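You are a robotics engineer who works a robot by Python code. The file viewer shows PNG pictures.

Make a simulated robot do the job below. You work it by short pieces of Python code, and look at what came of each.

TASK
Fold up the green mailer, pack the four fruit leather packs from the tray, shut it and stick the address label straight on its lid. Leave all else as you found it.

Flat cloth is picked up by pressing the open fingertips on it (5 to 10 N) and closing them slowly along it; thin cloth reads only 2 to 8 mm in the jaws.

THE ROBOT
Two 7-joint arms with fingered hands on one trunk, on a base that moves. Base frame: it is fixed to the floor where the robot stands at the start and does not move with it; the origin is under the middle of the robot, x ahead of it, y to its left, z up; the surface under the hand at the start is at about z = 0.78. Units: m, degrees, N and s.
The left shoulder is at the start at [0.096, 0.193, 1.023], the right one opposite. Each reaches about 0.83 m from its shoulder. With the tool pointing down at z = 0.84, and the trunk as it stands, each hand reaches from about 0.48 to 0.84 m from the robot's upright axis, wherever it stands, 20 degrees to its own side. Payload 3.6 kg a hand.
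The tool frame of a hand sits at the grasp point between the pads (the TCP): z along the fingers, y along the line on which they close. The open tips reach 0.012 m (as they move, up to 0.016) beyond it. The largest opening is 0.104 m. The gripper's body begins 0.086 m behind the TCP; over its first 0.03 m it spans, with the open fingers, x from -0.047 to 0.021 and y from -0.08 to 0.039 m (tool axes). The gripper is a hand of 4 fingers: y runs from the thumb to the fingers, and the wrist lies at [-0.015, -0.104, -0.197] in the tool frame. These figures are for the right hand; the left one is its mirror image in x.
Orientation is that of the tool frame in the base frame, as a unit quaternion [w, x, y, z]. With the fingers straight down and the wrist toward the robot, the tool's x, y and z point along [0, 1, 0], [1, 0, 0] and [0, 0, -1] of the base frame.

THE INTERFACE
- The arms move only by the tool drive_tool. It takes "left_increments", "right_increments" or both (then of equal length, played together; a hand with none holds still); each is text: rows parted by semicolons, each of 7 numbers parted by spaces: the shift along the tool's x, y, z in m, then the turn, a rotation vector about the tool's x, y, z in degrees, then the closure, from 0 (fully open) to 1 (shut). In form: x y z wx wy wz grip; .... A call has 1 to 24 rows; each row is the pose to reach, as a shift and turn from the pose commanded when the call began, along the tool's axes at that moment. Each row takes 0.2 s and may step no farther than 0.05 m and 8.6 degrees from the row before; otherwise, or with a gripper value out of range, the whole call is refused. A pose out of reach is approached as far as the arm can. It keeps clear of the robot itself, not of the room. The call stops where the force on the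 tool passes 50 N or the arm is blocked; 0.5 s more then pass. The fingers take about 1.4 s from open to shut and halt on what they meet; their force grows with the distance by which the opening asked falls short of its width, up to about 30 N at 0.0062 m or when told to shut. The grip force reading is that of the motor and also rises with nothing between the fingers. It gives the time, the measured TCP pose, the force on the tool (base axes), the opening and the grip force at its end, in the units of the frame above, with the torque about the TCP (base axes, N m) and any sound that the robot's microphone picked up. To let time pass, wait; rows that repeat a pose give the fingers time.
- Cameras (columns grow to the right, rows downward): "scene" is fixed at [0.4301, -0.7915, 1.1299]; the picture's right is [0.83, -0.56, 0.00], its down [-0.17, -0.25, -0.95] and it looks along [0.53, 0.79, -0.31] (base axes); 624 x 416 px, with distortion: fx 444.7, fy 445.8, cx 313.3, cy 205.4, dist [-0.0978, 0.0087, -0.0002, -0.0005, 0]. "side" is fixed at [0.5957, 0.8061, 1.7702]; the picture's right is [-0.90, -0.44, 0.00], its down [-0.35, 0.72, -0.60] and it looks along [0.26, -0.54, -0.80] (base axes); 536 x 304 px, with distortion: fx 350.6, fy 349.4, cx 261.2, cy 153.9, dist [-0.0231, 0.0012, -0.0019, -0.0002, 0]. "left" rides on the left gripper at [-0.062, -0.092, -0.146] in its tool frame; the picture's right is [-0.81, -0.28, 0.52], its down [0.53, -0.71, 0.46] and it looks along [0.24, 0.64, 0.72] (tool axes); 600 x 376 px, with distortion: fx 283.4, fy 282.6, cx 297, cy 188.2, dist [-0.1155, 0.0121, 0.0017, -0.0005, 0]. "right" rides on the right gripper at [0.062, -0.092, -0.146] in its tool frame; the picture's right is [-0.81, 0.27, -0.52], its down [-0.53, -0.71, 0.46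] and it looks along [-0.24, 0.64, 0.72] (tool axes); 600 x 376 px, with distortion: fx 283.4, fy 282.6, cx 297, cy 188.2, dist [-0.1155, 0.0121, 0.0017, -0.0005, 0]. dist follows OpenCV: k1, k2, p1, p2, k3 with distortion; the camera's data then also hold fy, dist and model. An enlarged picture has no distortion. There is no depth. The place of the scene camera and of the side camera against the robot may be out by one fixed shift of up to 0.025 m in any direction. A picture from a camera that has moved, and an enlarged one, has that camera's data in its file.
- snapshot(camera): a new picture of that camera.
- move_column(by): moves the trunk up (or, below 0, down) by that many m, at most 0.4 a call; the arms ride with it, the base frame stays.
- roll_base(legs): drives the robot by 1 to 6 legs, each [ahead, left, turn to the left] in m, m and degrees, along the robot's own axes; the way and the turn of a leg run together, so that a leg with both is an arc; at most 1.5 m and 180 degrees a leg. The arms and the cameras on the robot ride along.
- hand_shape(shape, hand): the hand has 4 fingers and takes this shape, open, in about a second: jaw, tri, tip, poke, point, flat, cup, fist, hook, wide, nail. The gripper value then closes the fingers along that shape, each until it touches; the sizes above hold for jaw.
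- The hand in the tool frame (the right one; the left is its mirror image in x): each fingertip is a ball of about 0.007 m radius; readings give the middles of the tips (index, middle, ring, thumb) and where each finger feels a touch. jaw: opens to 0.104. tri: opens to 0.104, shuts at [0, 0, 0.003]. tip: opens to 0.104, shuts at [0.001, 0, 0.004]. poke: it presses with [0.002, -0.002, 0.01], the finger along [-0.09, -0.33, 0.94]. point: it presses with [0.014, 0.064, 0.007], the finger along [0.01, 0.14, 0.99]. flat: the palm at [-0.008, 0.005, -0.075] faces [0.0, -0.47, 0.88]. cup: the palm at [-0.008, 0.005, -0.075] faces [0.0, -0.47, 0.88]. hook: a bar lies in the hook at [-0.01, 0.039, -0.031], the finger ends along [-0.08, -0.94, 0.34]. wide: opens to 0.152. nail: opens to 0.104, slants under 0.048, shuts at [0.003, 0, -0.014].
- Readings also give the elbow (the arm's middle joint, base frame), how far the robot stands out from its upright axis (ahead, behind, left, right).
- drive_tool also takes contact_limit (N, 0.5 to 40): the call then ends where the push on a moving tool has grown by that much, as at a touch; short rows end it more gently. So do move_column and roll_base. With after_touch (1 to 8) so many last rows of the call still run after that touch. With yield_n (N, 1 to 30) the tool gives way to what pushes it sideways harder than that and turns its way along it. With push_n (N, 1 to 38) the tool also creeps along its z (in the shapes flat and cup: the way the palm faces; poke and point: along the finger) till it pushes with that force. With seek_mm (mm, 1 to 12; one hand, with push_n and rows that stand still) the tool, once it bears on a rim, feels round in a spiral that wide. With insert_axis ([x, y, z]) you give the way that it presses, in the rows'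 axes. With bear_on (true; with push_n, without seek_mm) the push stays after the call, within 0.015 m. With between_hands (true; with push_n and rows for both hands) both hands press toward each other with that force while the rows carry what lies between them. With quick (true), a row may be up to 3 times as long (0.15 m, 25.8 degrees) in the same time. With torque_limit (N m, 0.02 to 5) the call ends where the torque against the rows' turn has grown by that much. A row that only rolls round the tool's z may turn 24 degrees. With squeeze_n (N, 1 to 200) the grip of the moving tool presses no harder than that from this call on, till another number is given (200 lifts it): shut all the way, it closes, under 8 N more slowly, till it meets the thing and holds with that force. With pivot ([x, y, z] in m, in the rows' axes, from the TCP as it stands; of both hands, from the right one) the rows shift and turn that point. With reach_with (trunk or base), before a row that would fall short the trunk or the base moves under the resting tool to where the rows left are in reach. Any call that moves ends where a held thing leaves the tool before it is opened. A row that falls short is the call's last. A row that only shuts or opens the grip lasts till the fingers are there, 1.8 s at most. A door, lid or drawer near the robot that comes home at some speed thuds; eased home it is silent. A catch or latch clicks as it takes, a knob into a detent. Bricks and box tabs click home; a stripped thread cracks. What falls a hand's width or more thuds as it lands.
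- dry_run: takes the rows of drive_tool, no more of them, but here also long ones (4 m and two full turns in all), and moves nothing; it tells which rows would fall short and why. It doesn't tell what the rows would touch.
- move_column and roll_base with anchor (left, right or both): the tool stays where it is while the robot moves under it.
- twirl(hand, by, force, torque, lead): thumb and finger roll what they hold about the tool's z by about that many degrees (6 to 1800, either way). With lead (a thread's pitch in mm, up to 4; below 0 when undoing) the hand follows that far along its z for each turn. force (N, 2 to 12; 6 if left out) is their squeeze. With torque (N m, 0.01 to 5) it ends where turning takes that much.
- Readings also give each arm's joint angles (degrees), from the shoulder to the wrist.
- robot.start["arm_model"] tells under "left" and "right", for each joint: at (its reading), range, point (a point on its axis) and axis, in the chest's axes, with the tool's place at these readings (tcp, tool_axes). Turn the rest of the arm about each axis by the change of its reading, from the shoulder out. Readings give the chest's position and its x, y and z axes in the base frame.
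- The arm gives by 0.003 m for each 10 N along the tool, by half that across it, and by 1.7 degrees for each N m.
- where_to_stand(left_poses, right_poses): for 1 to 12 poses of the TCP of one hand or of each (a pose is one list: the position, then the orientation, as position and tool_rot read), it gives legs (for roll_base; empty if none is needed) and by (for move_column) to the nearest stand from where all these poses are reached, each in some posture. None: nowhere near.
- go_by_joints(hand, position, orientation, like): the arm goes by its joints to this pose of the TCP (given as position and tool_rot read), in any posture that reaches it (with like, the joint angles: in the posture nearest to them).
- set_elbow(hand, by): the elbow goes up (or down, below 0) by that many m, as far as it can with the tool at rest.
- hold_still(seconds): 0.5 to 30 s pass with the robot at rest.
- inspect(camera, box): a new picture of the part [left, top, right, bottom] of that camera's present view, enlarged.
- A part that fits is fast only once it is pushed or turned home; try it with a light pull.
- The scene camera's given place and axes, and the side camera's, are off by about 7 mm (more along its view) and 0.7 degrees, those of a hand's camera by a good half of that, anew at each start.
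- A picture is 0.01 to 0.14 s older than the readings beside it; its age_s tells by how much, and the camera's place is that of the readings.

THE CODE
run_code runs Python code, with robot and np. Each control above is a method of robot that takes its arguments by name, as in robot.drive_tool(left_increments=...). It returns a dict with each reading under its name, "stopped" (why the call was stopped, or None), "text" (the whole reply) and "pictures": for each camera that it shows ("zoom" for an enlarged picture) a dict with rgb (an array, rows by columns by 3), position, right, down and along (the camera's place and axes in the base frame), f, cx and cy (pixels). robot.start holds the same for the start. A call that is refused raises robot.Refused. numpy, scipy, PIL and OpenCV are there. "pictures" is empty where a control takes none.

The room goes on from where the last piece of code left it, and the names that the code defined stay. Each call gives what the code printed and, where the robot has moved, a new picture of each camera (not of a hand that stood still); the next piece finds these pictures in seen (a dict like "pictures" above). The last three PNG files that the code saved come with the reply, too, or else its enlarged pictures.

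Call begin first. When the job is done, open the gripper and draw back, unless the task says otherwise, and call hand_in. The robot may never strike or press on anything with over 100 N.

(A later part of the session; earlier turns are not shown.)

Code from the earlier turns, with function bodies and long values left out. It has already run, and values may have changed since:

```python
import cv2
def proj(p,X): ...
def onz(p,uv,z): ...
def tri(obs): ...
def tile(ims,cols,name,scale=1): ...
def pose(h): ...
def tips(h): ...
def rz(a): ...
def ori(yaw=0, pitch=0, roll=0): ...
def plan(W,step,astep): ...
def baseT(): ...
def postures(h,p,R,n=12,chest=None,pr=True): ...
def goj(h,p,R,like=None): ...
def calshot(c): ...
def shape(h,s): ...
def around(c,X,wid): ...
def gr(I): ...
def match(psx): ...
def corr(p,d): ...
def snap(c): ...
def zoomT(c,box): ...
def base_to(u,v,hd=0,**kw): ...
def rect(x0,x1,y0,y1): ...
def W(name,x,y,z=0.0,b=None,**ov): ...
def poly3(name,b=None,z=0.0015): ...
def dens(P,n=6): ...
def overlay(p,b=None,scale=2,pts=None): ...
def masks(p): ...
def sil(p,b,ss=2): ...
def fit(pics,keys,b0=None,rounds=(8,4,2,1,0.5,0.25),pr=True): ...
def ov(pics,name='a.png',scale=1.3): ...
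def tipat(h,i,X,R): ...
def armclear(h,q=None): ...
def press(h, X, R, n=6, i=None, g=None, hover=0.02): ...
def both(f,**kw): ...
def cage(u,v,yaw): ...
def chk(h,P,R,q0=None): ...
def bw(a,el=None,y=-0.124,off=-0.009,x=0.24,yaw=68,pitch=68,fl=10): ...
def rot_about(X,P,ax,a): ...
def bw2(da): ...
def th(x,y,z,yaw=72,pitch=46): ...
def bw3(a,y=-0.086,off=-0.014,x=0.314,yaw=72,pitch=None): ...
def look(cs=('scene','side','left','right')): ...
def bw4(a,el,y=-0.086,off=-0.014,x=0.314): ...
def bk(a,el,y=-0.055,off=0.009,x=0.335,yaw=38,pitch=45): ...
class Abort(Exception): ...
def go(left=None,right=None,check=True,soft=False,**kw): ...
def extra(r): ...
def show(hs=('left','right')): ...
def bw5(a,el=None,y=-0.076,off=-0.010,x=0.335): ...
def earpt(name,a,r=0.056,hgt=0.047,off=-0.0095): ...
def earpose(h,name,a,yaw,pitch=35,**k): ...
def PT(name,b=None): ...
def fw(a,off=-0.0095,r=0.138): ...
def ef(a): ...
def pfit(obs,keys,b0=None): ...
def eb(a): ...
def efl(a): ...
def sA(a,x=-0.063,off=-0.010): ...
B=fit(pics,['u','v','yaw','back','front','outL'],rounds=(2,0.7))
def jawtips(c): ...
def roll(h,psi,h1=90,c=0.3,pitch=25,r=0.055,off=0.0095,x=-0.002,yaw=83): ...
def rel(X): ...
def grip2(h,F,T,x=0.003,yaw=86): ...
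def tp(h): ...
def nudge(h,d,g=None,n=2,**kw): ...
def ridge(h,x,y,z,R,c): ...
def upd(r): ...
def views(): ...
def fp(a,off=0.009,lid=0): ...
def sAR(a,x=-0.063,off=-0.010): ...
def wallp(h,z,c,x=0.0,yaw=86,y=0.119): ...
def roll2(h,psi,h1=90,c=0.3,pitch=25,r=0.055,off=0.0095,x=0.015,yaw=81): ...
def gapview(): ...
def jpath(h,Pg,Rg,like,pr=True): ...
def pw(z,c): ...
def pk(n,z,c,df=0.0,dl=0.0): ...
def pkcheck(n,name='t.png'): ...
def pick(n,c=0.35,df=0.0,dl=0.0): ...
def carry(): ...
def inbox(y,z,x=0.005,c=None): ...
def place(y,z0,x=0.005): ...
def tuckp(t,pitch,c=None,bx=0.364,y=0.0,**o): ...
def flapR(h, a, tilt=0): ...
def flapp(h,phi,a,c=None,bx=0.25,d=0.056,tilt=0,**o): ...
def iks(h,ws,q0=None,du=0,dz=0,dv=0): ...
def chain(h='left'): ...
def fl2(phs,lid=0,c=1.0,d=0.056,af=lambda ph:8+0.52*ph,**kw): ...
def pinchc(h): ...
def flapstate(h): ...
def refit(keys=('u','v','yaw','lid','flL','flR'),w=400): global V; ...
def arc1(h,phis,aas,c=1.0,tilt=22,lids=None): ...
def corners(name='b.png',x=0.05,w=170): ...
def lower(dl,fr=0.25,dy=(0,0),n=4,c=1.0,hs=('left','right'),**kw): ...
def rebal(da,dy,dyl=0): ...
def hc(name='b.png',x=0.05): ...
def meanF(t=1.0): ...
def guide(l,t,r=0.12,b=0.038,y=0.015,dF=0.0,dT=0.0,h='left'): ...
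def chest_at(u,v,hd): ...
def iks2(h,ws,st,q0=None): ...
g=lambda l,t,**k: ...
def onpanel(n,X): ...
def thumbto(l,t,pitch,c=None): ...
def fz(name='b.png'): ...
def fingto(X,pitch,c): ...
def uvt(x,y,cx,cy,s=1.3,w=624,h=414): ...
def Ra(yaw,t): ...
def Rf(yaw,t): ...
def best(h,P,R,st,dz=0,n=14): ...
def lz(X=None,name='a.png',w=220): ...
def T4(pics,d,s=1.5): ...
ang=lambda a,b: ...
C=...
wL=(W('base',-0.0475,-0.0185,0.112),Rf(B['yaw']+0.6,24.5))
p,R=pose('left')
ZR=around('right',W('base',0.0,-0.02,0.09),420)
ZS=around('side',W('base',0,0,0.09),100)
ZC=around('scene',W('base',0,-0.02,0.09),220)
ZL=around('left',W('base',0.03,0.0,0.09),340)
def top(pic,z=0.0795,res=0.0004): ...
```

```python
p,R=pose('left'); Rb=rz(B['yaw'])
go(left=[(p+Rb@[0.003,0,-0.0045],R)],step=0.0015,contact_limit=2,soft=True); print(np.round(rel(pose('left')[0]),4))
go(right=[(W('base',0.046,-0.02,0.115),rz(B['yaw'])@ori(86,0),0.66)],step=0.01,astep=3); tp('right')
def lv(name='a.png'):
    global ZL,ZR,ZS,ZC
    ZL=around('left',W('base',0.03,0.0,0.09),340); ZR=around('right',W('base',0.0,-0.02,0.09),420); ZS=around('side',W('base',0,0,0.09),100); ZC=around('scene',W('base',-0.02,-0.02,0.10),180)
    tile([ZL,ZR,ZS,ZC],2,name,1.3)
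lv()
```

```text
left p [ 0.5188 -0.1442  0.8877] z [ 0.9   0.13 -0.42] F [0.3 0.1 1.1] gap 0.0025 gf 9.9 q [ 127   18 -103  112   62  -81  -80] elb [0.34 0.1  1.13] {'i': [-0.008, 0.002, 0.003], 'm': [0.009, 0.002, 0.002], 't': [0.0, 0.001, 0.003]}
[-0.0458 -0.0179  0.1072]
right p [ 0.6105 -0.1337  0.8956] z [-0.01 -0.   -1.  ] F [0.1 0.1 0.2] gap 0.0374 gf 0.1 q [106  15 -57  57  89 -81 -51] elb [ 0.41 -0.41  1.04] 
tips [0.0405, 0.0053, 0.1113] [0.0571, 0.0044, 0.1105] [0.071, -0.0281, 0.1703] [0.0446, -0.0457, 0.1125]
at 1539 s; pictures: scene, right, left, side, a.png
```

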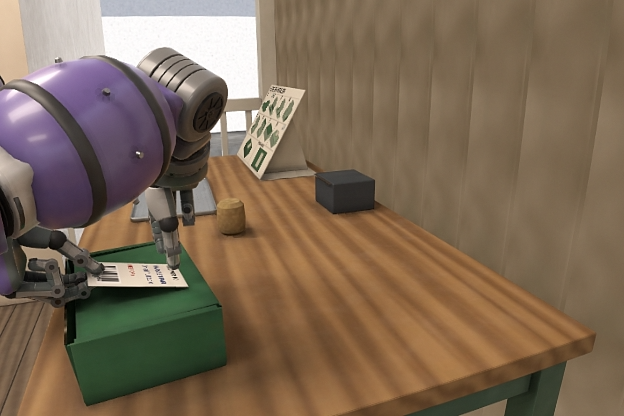

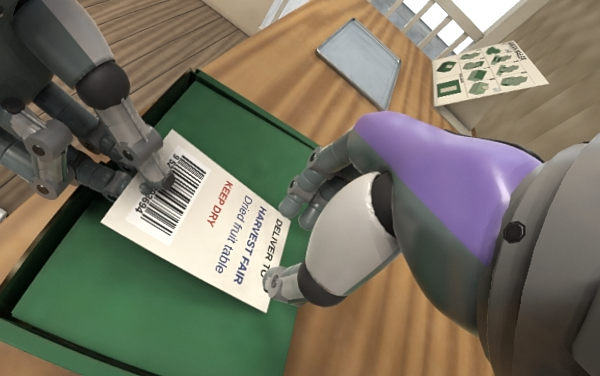

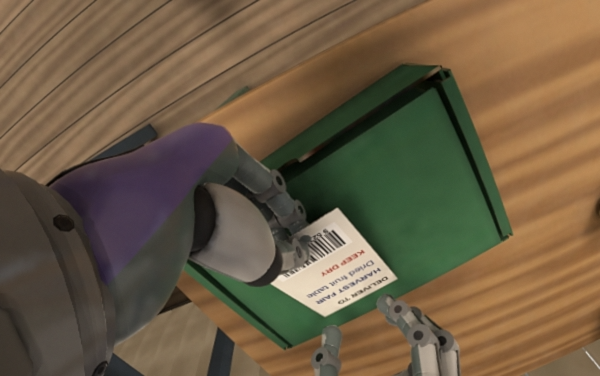

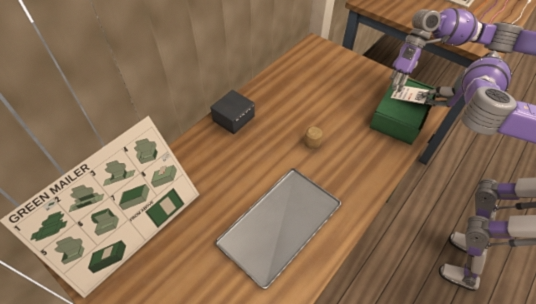

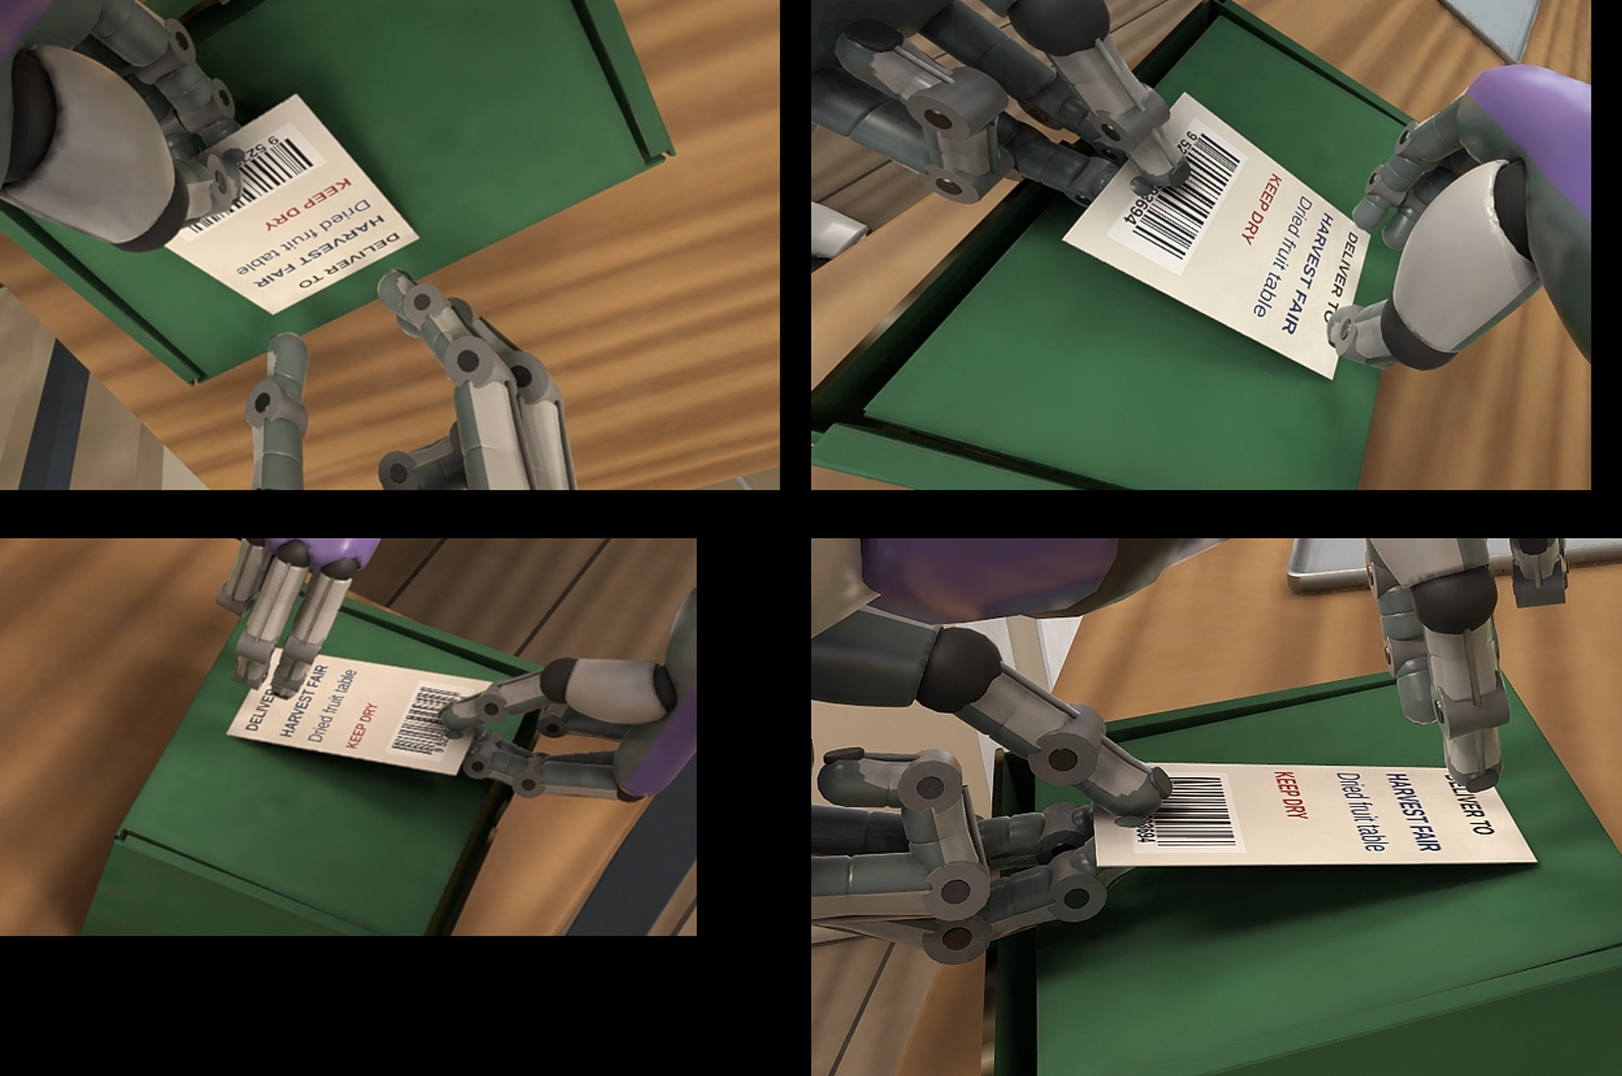

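```python
p,R=pose('left')
go(left=[(p+Rb@[0.0005,0,-0.004],R)],step=0.001,contact_limit=1.5,soft=True); print(np.round(rel(pose('left')[0]),4))
RP_=rz(B['yaw'])@ori(86,0)
go(right=[(W('base',0.043,-0.02,0.102),RP_,0.66)],step=0.004,quiet=True)
go(right=[(W('base',0.043,-0.02,0.082),RP_,0.66)],step=0.0015,contact_limit=2.5,soft=True); tp('right')
p,R=pose('right'); go(right=[(p,R)]*6,push_n=5,bear_on=True,soft=True); tp('right'); show(); lv()
```

```text
STOPPED stopped in row 4 (left hand): the force on the tool changed by as much as was asked; the commanded pose now lies on the row's line, as far along as the tool got
left p [ 0.5176 -0.1448  0.8864] z [ 0.9   0.13 -0.42] F [ 1.  -0.6  0.5] gap 0.0025 gf 10.0 q [ 127   18 -103  112   62  -81  -80] elb [0.34 0.1  1.13] {'i': [-0.007, 0.002, 0.002], 'm': [0.01, 0.002, 0.002], 't': [-0.0, 0.0, 0.003]}
[-0.0471 -0.0183  0.1059]
   STOPPED stopped in row 6 (right hand): the force on the tool changed by as much as was asked; the commanded pose now lies on the row's line, as far along as the tool got
right p [ 0.606  -0.1345  0.8783] z [ 0.   -0.01 -1.  ] F [1.8 0.  2.1] gap 0.0358 gf 0.1 q [104  16 -57  59  88 -79 -51] elb [ 0.4  -0.41  1.03] {'i': [0.014, 0.025, 0.012]}
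tips [0.0349, 0.0048, 0.0941] [0.0526, 0.0042, 0.0932] [0.0658, -0.0281, 0.1532] [0.04, -0.0459, 0.0952]
right p [ 0.6066 -0.1334  0.8772] z [ 0.  0. -1.] F [-0.5 -0.2  6.2] gap 0.0365 gf 0.0 q [104  16 -57  59  88 -79 -51] elb [ 0.4  -0.41  1.03] {'i': [0.013, 0.024, 0.011]}
tips [0.0355, 0.0058, 0.0932] [0.0532, 0.0053, 0.0923] [0.0666, -0.0275, 0.1521] [0.0407, -0.0449, 0.0939]
left p [ 0.5174 -0.1449  0.8864] z [ 0.9   0.13 -0.42] F [ 1.1 -0.9 -1.4] gap 0.0021 gf 9.7 q [ 127   18 -103  112   62  -81  -80] elb [0.34 0.1  1.13] {'i': [-0.009, 0.002, 0.002], 'm': [0.009, 0.002, 0.001], 't': [-0.0, 0.002, 0.002]}
right p [ 0.6066 -0.1334  0.8772] z [ 0.  0. -1.] F [-0.5 -0.2  6.2] gap 0.0365 gf 0.0 q [104  16 -57  59  88 -79 -51] elb [ 0.4  -0.41  1.03] {'i': [0.013, 0.024, 0.011]}
at 1544 s; pictures: scene, right, side, a.png
```

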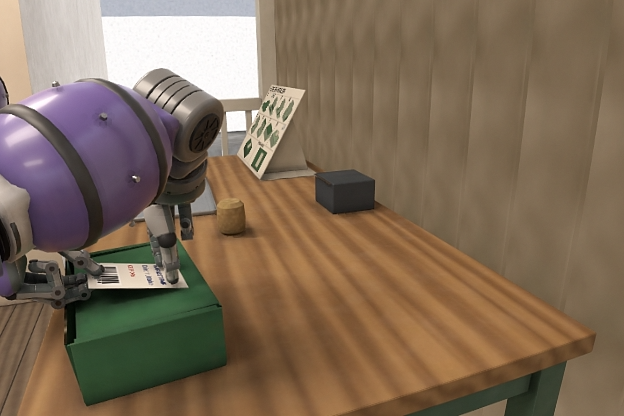

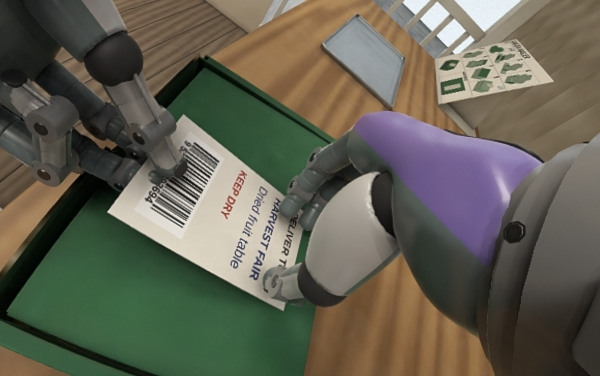

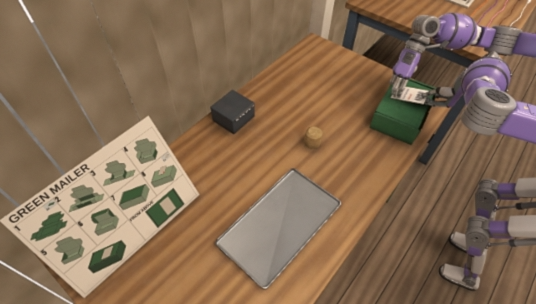

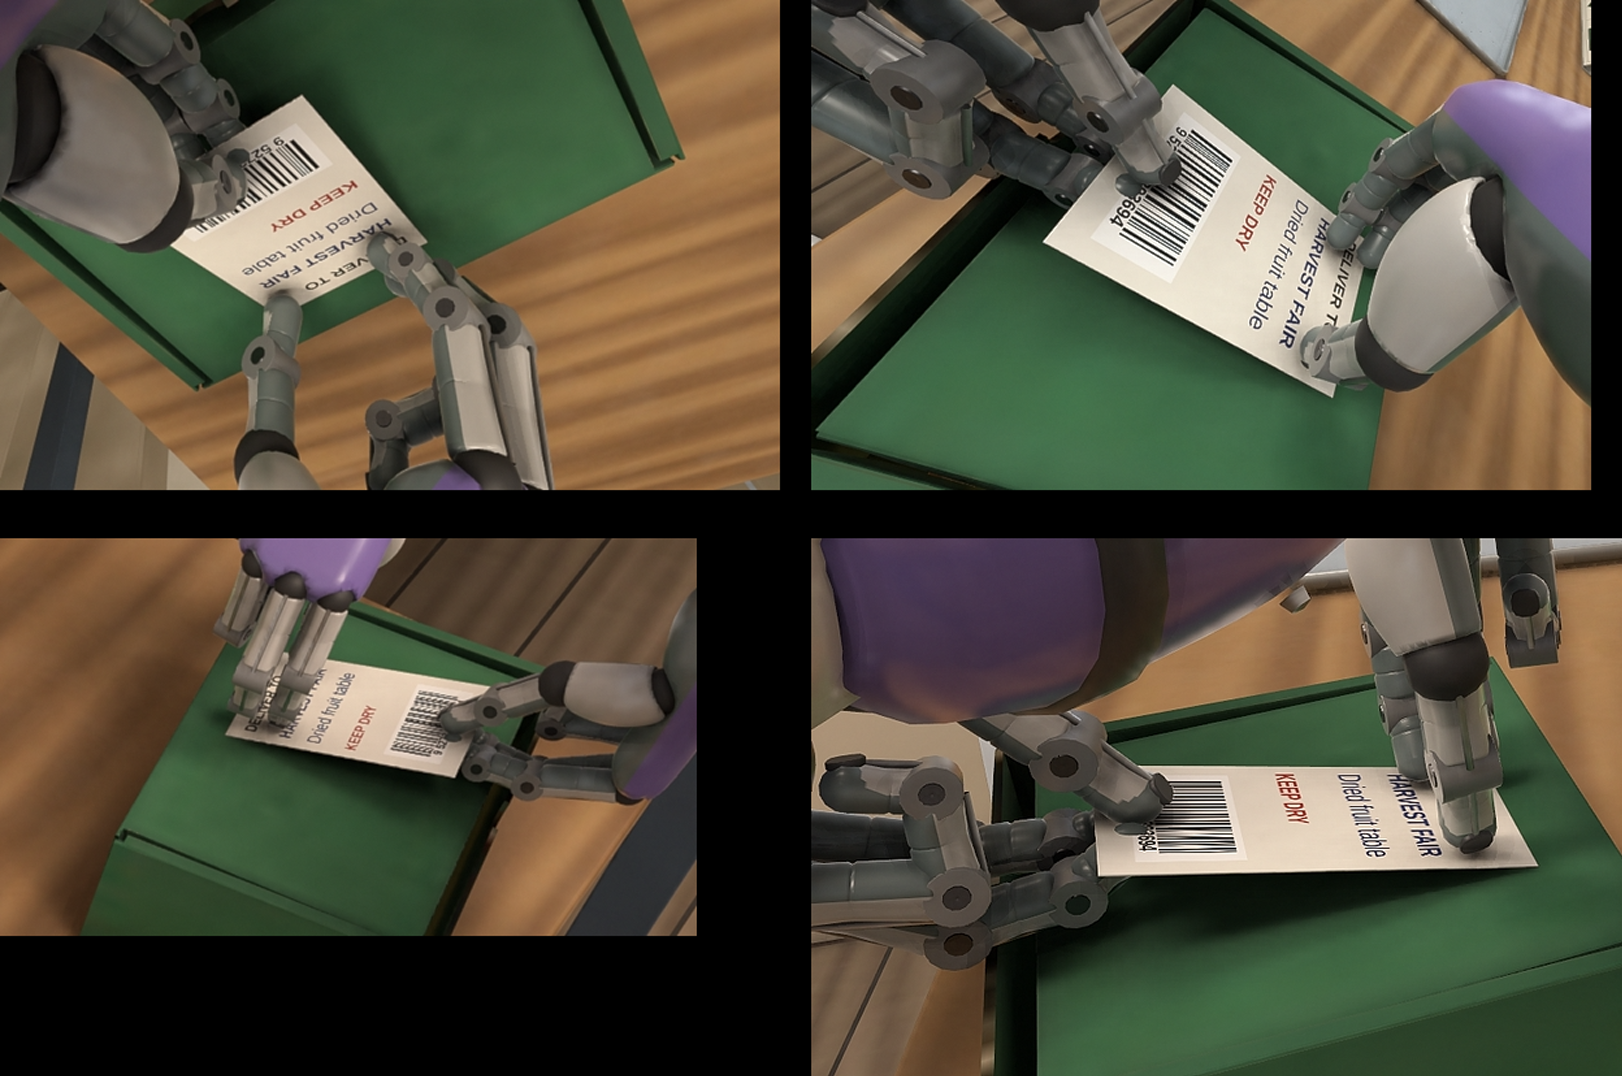

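```python
p,R=pose('left')
go(left=[(p+[0,0,0.001],R,0.98),(p+[0,0,0.002],R,0.95),(p+[0,0,0.003],R,0.91),(p+[0,0,0.003],R,0.91),(p+[0,0,0.003],R,0.91)],soft=True); tp('left'); lv('b.png')
p,R=pose('left')
go(left=[(p+Rb@[-0.022,0,0.001],R,0.91)],step=0.002,soft=True); tp('left'); upd(robot.hold_still(seconds=1.5)); show(); tp('right'); lv()
```

```text
left p [ 0.518  -0.1447  0.8895] z [ 0.9   0.13 -0.42] F [ 1.   0.6 -0.8] gap 0.0106 gf 0.0 q [ 127   18 -103  112   62  -81  -80] elb [0.34 0.1  1.13] {'i': [-0.006, 0.006, 0.002], 'm': [0.009, 0.007, 0.002]}
tips [-0.0493, -0.0116, 0.0962] [-0.049, -0.0267, 0.097] [-0.1041, -0.0439, 0.1417] [-0.0417, -0.0177, 0.1143]
left p [ 0.497  -0.1485  0.8901] z [ 0.9   0.13 -0.42] F [ 0.4 -1.   0.8] gap 0.0092 gf 0.1 q [ 127   18 -102  117   62  -84  -77] elb [0.34 0.1  1.13] 
tips [-0.0697, -0.0101, 0.0983] [-0.0693, -0.0278, 0.0972] [-0.1171, -0.0446, 0.1397] [-0.0606, -0.0193, 0.1192]
left p [ 0.4968 -0.1487  0.8901] z [ 0.9   0.13 -0.42] F [ 0.8 -1.  -0.1] gap 0.0101 gf 0.1 q [ 127   18 -102  117   62  -84  -77] elb [0.34 0.1  1.13] 
right p [ 0.606  -0.1337  0.8715] z [ 0.01  0.   -1.  ] F [-0.4 -1.1  5.9] gap 0.0358 gf 0.0 q [103  16 -57  59  88 -78 -51] elb [ 0.4  -0.41  1.02] {'i': [0.004, 0.027, 0.012], 'm': [-0.013, 0.023, 0.012], 't': [0.004, -0.03, 0.012]}
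tips [0.0345, 0.0061, 0.0877] [0.0528, 0.0041, 0.0869] [0.0659, -0.0274, 0.1464] [0.0402, -0.0451, 0.0883]
at 1550 s; pictures: scene, right, left, side, b.png, a.png
```

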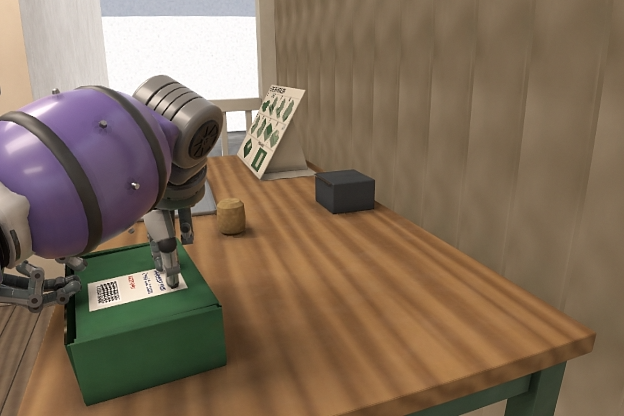

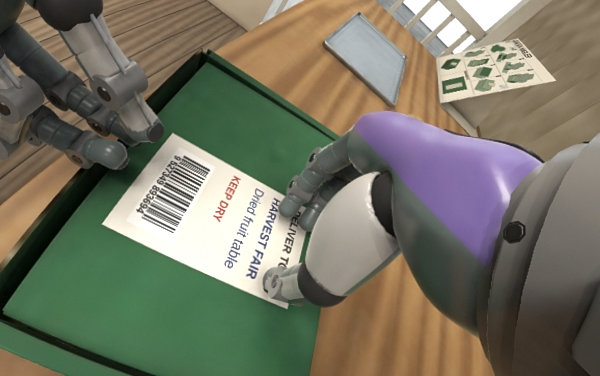

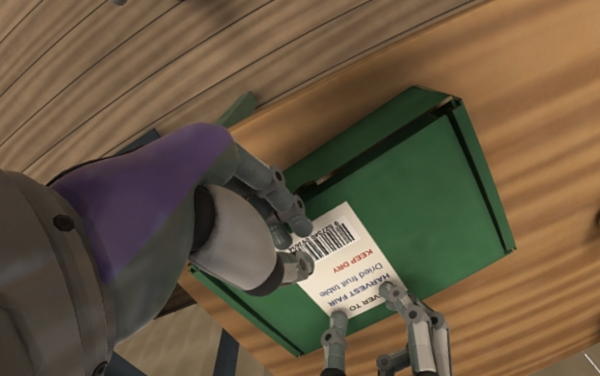

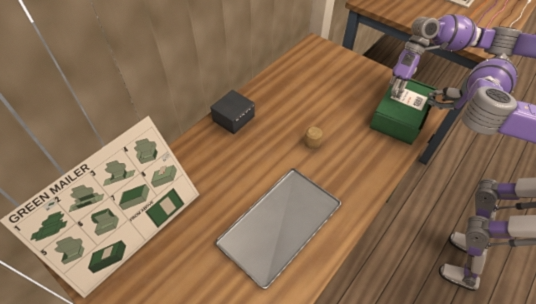

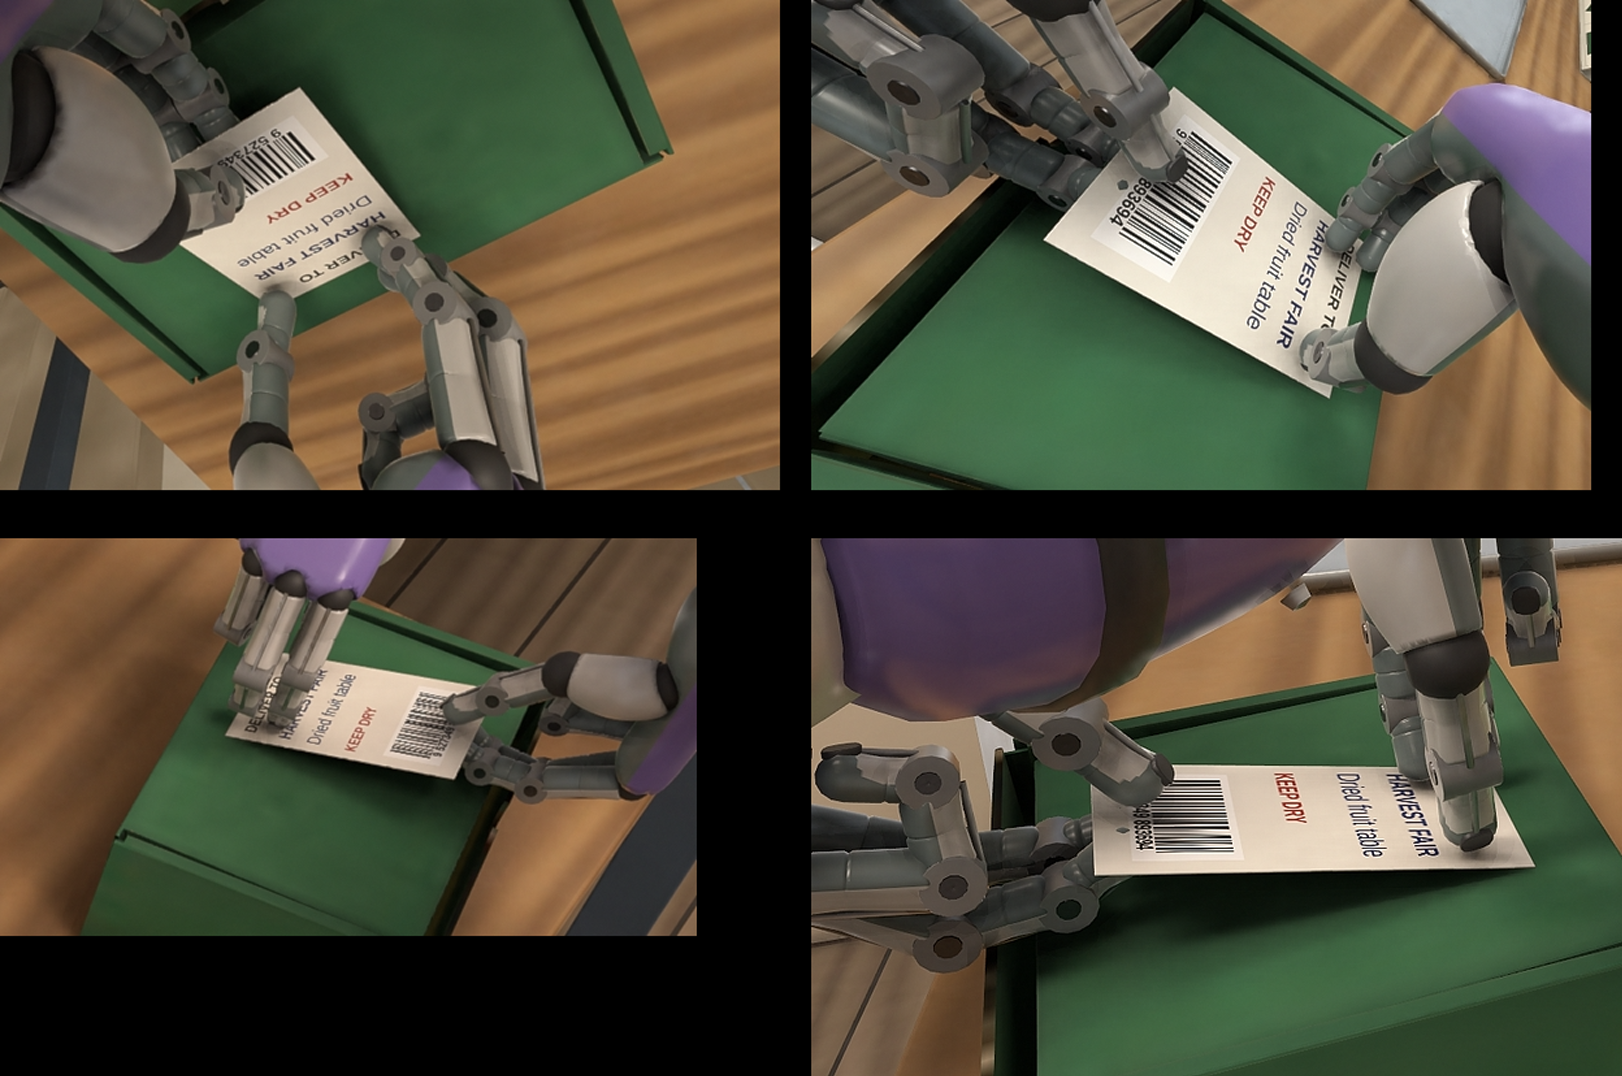

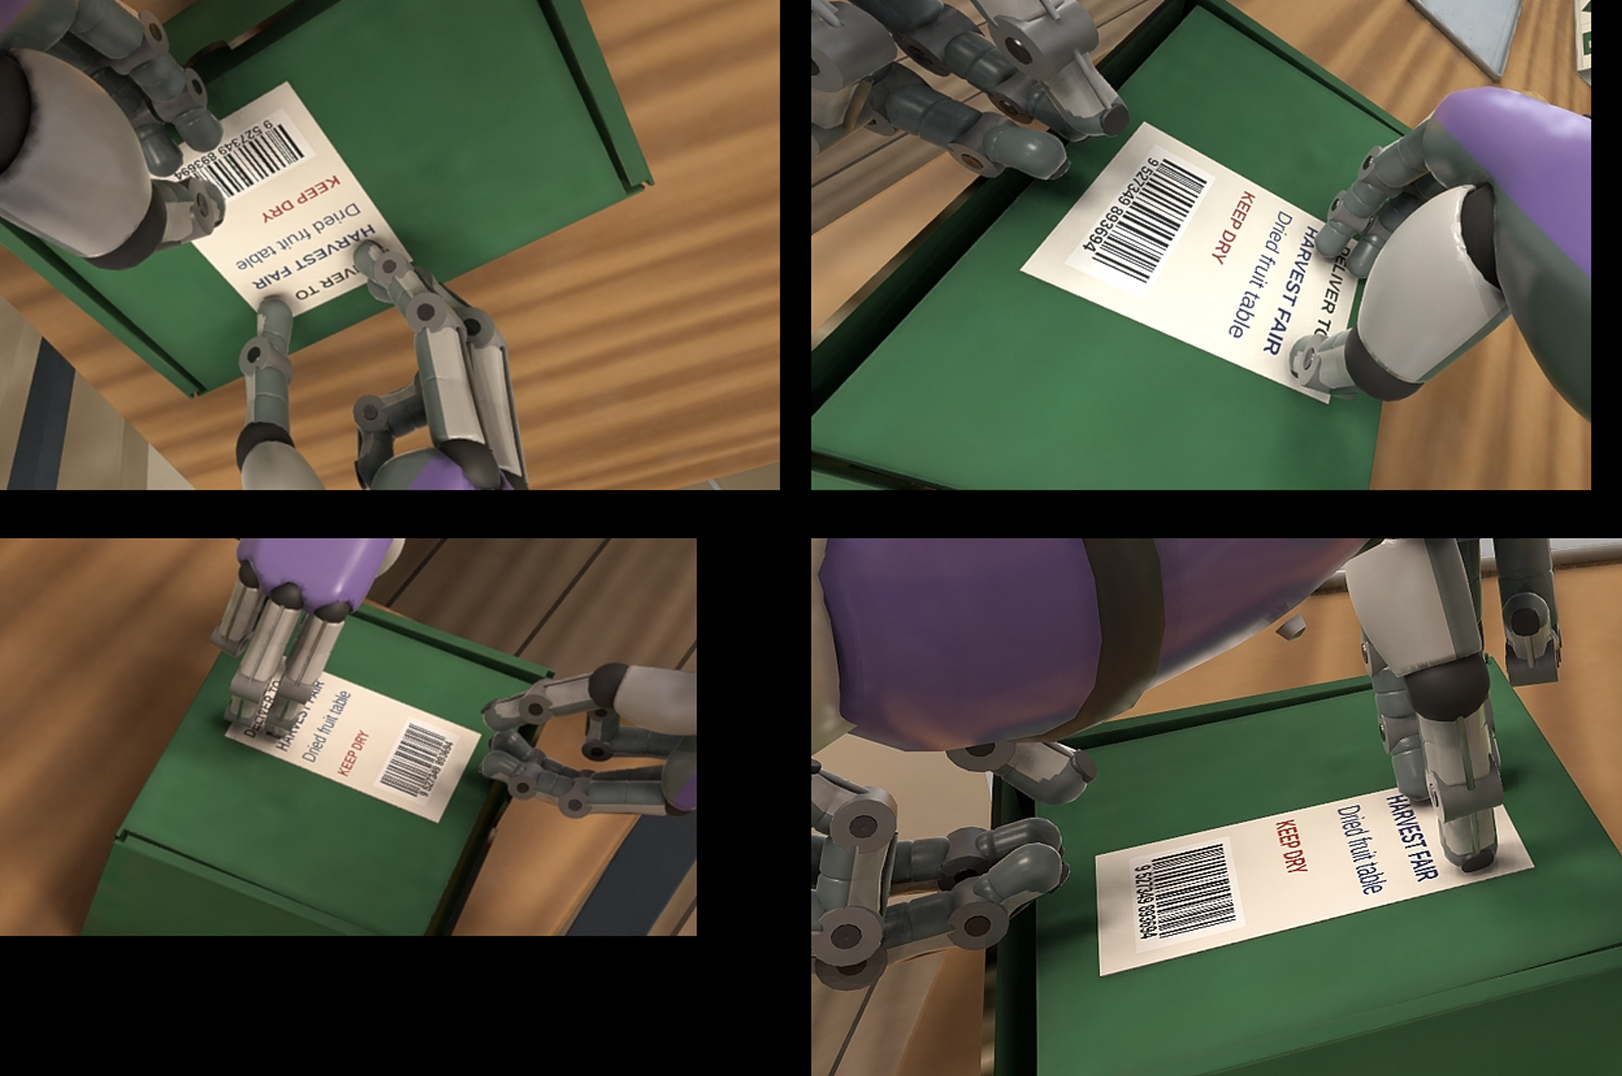

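```python
p,R=pose('left')
go(left=[(p+Rb@[-0.005,0,0.03],R,0.8),(p+Rb@[0.01,0.13,0.09],rz(-20)@R,0.6)],step=0.015,astep=4,soft=True)
lv('b.png'); tile([top(p,z=0.0785) for p in (ZL,ZR,ZS,ZC)],2,'a.png',1.25)
```

```text
left p [ 0.4888 -0.0175  0.9804] z [ 0.89 -0.19 -0.42] F [ 0.5 -0.7 -0.8] gap 0.042 gf 0.0 q [ 136   53  -96  129   76  -73 -121] elb [0.21 0.25 1.16]
at 1553 s; pictures: scene, left, side, b.png, a.png
```

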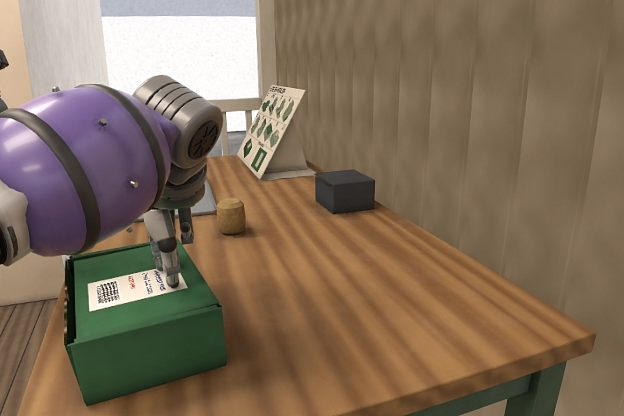

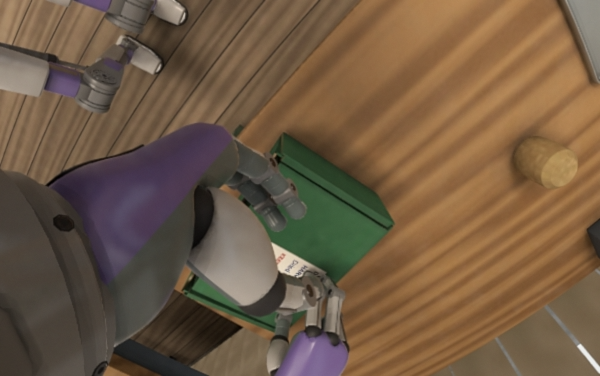

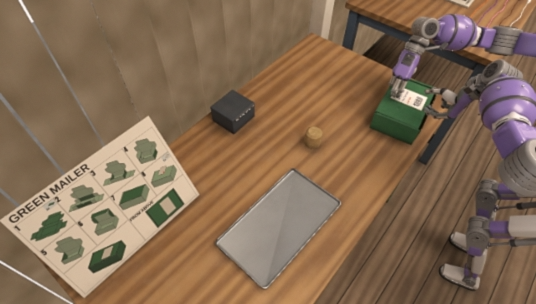

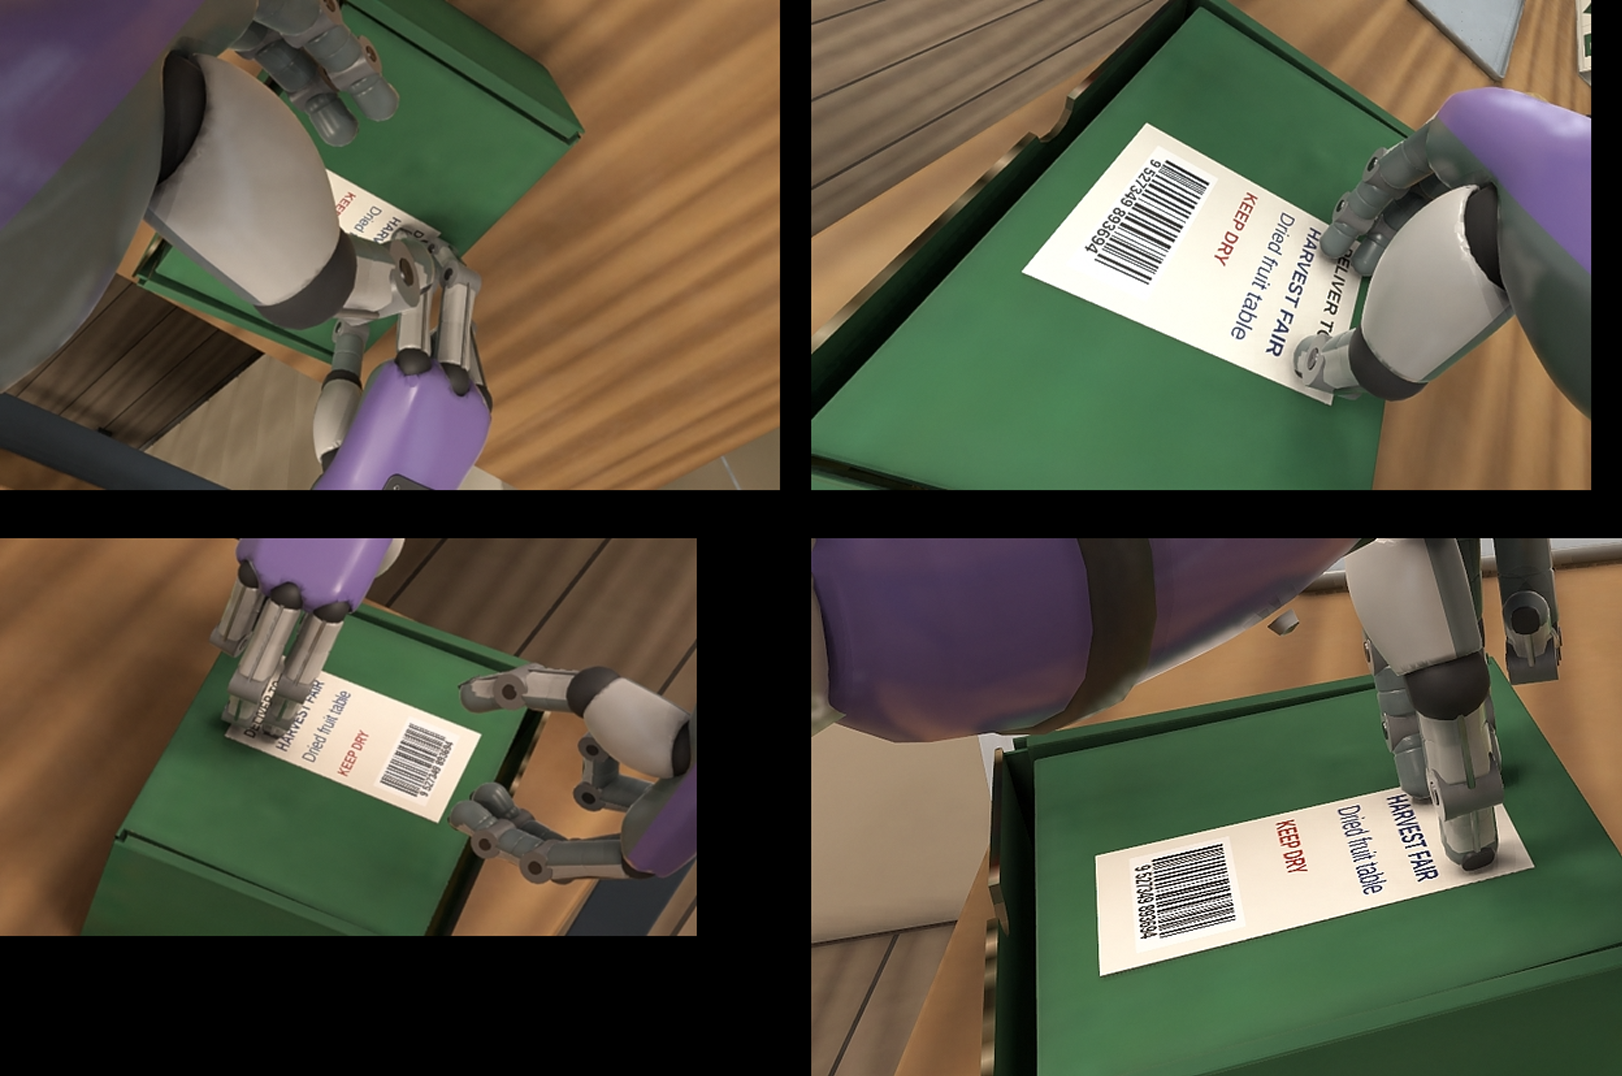

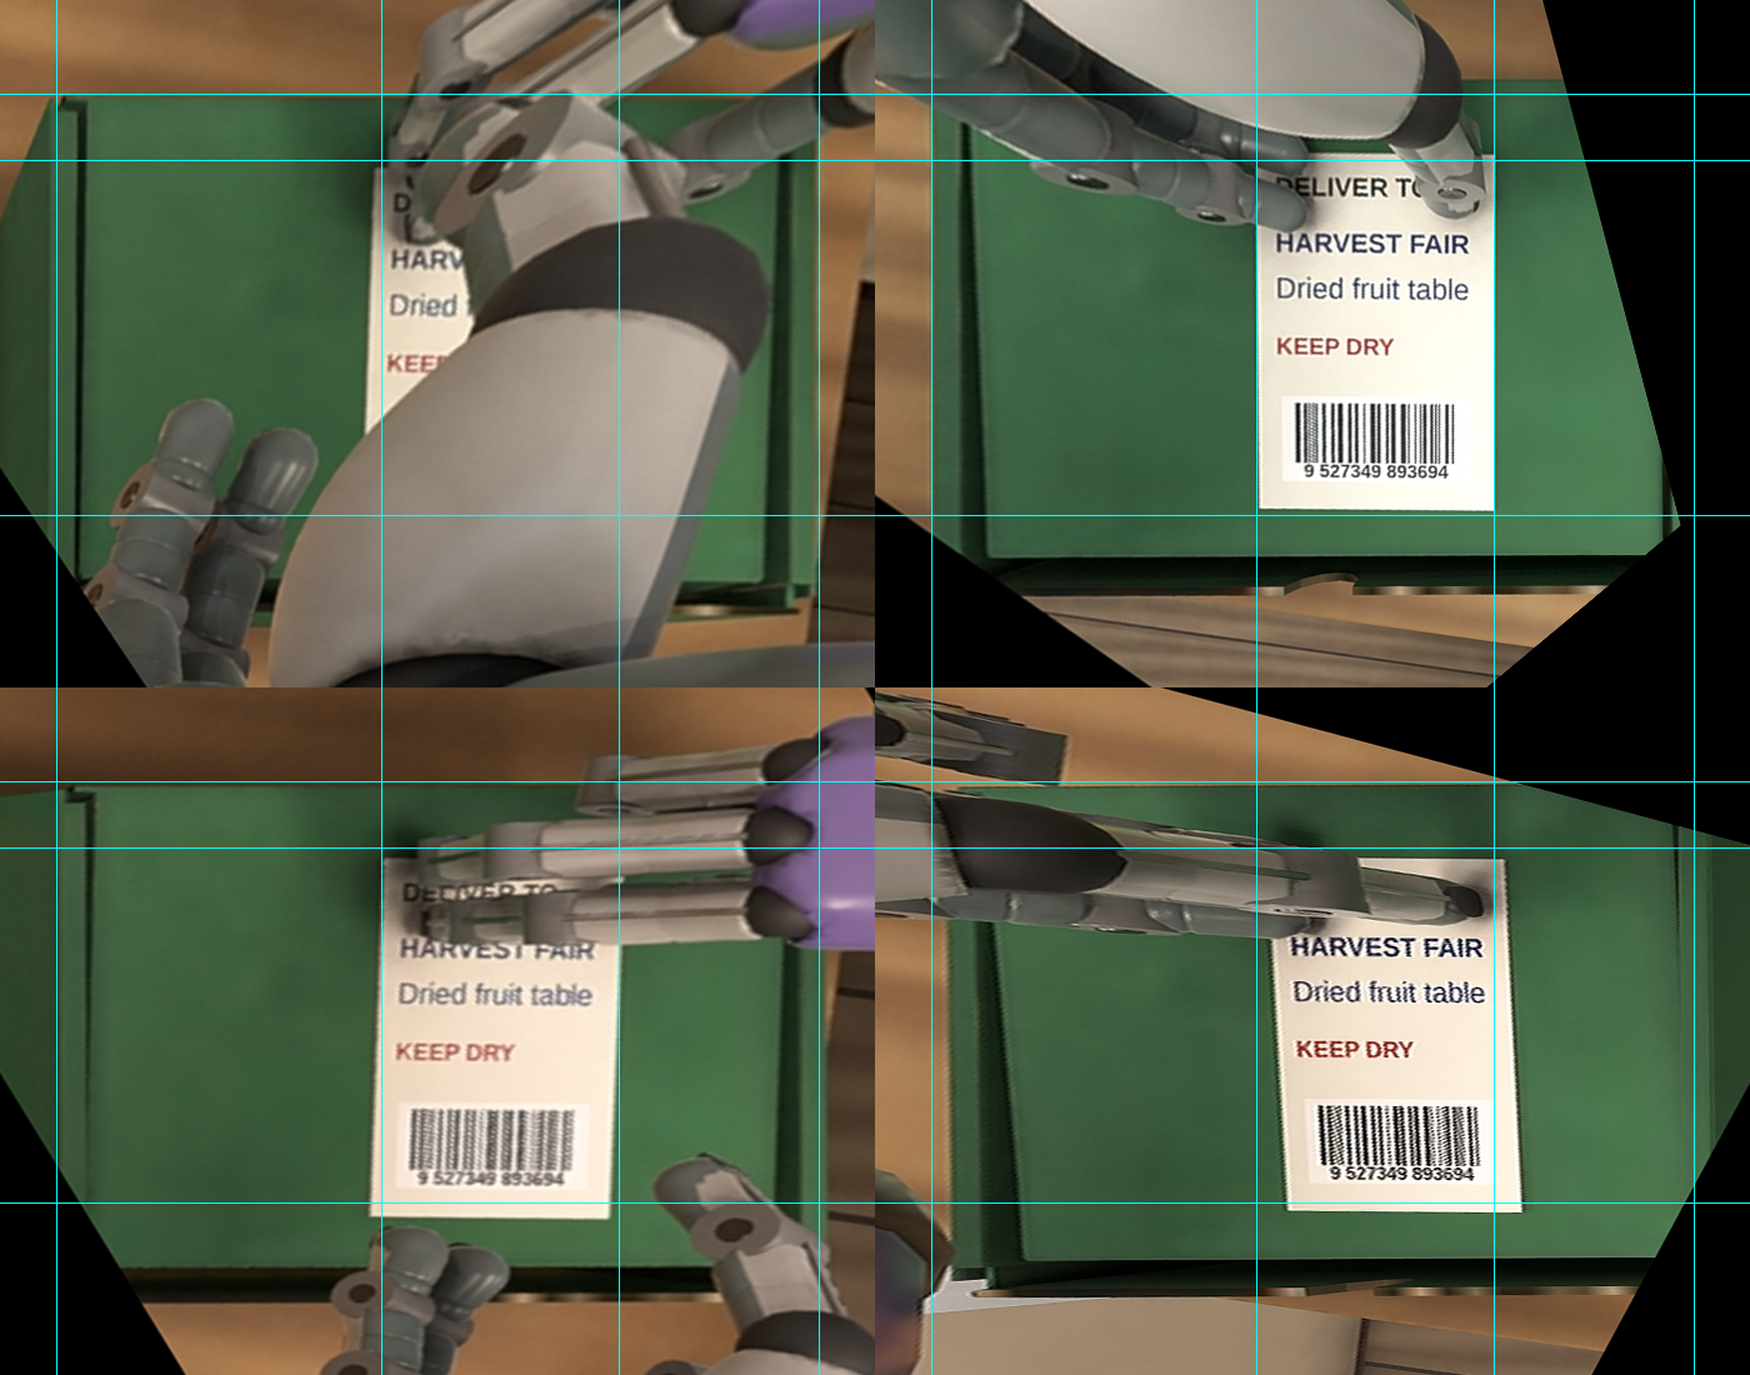

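```python
def dab(x,y,c,n,R=RP_,hold=7):
    z0=0.0785-(0.08-x)*0.045+0.0125
    go(right=[(W('base',x,y,z0+0.007),R,c)],step=0.01,quiet=True,soft=True)
    go(right=[(W('base',x,y,z0-0.010),R,c)],step=0.002,contact_limit=2.5,soft=True,quiet=True)
    p,R_=pose('right'); go(right=[(p,R_)]*hold,push_n=n,soft=True); tp('right')
    p,R_=pose('right'); go(right=[(p+[0,0,0.012],R_)],step=0.004,soft=True,quiet=True)
p,R=pose('right'); go(right=[(p,R)]*7,push_n=10,soft=True)
p,R=pose('right'); go(right=[(p+[0,0,0.012],R)],step=0.004,soft=True,quiet=True)
for x in (0.017,-0.012,-0.039): dab(x,-0.02,0.66,10)
lv()
```

```text
right p [ 0.6077 -0.1332  0.8715] z [ 0.01  0.   -1.  ] F [ 1.4 -0.2 11. ] gap 0.0358 gf 0.0 q [102  16 -58  59  88 -78 -52] elb [ 0.4  -0.41  1.02] {'i': [0.009, 0.026, 0.013], 'm': [-0.012, 0.024, 0.012], 't': [0.004, -0.03, 0.012]}
   STOPPED stopped in row 5 (right hand): the force on the tool changed by as much as was asked; the commanded pose now lies on the row's line, as far along as the tool got
right p [ 0.5818 -0.1363  0.8699] z [ 0.    0.01 -1.  ] F [-0.2 -0.7 10.6] gap 0.036 gf 0.2 q [ 99  20 -57  69  87 -77 -46] elb [ 0.39 -0.43  1.01] {'m': [-0.013, 0.022, 0.013], 't': [0.004, -0.03, 0.012]}
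tips [0.0111, 0.0075, 0.0852] [0.0287, 0.0048, 0.0857] [0.0417, -0.0272, 0.1447] [0.016, -0.0461, 0.0862]
   STOPPED stopped in row 5 (right hand): the force on the tool changed by as much as was asked; the commanded pose now lies on the row's line, as far along as the tool got
right p [ 0.5525 -0.1415  0.8692] z [-0.  0. -1.] F [-1.8 -1.1  9.7] gap 0.0362 gf 0.2 q [ 96  23 -57  79  86 -77 -40] elb [ 0.39 -0.45  1.  ] {'m': [-0.013, 0.023, 0.011], 't': [0.004, -0.029, 0.011]}
tips [-0.0188, 0.0063, 0.0845] [-0.0013, 0.005, 0.0842] [0.0122, -0.028, 0.144] [-0.0142, -0.0464, 0.0851]
   STOPPED stopped in row 5 (right hand): the force on the tool changed by as much as was asked; the commanded pose now lies on the row's line, as far along as the tool got
right p [ 0.5254 -0.1456  0.869 ] z [ 0.01  0.01 -1.  ] F [ 0.3 -1.8 11.1] gap 0.0364 gf 0.2 q [ 94  27 -56  88  84 -77 -35] elb [ 0.38 -0.47  0.99] {'m': [-0.013, 0.023, 0.012], 't': [0.003, -0.03, 0.012]}
tips [-0.0461, 0.0059, 0.0843] [-0.0291, 0.0028, 0.0848] [-0.0156, -0.0288, 0.1439] [-0.0417, -0.0468, 0.0848]
at 1572 s; pictures: scene, right, side, a.png
```

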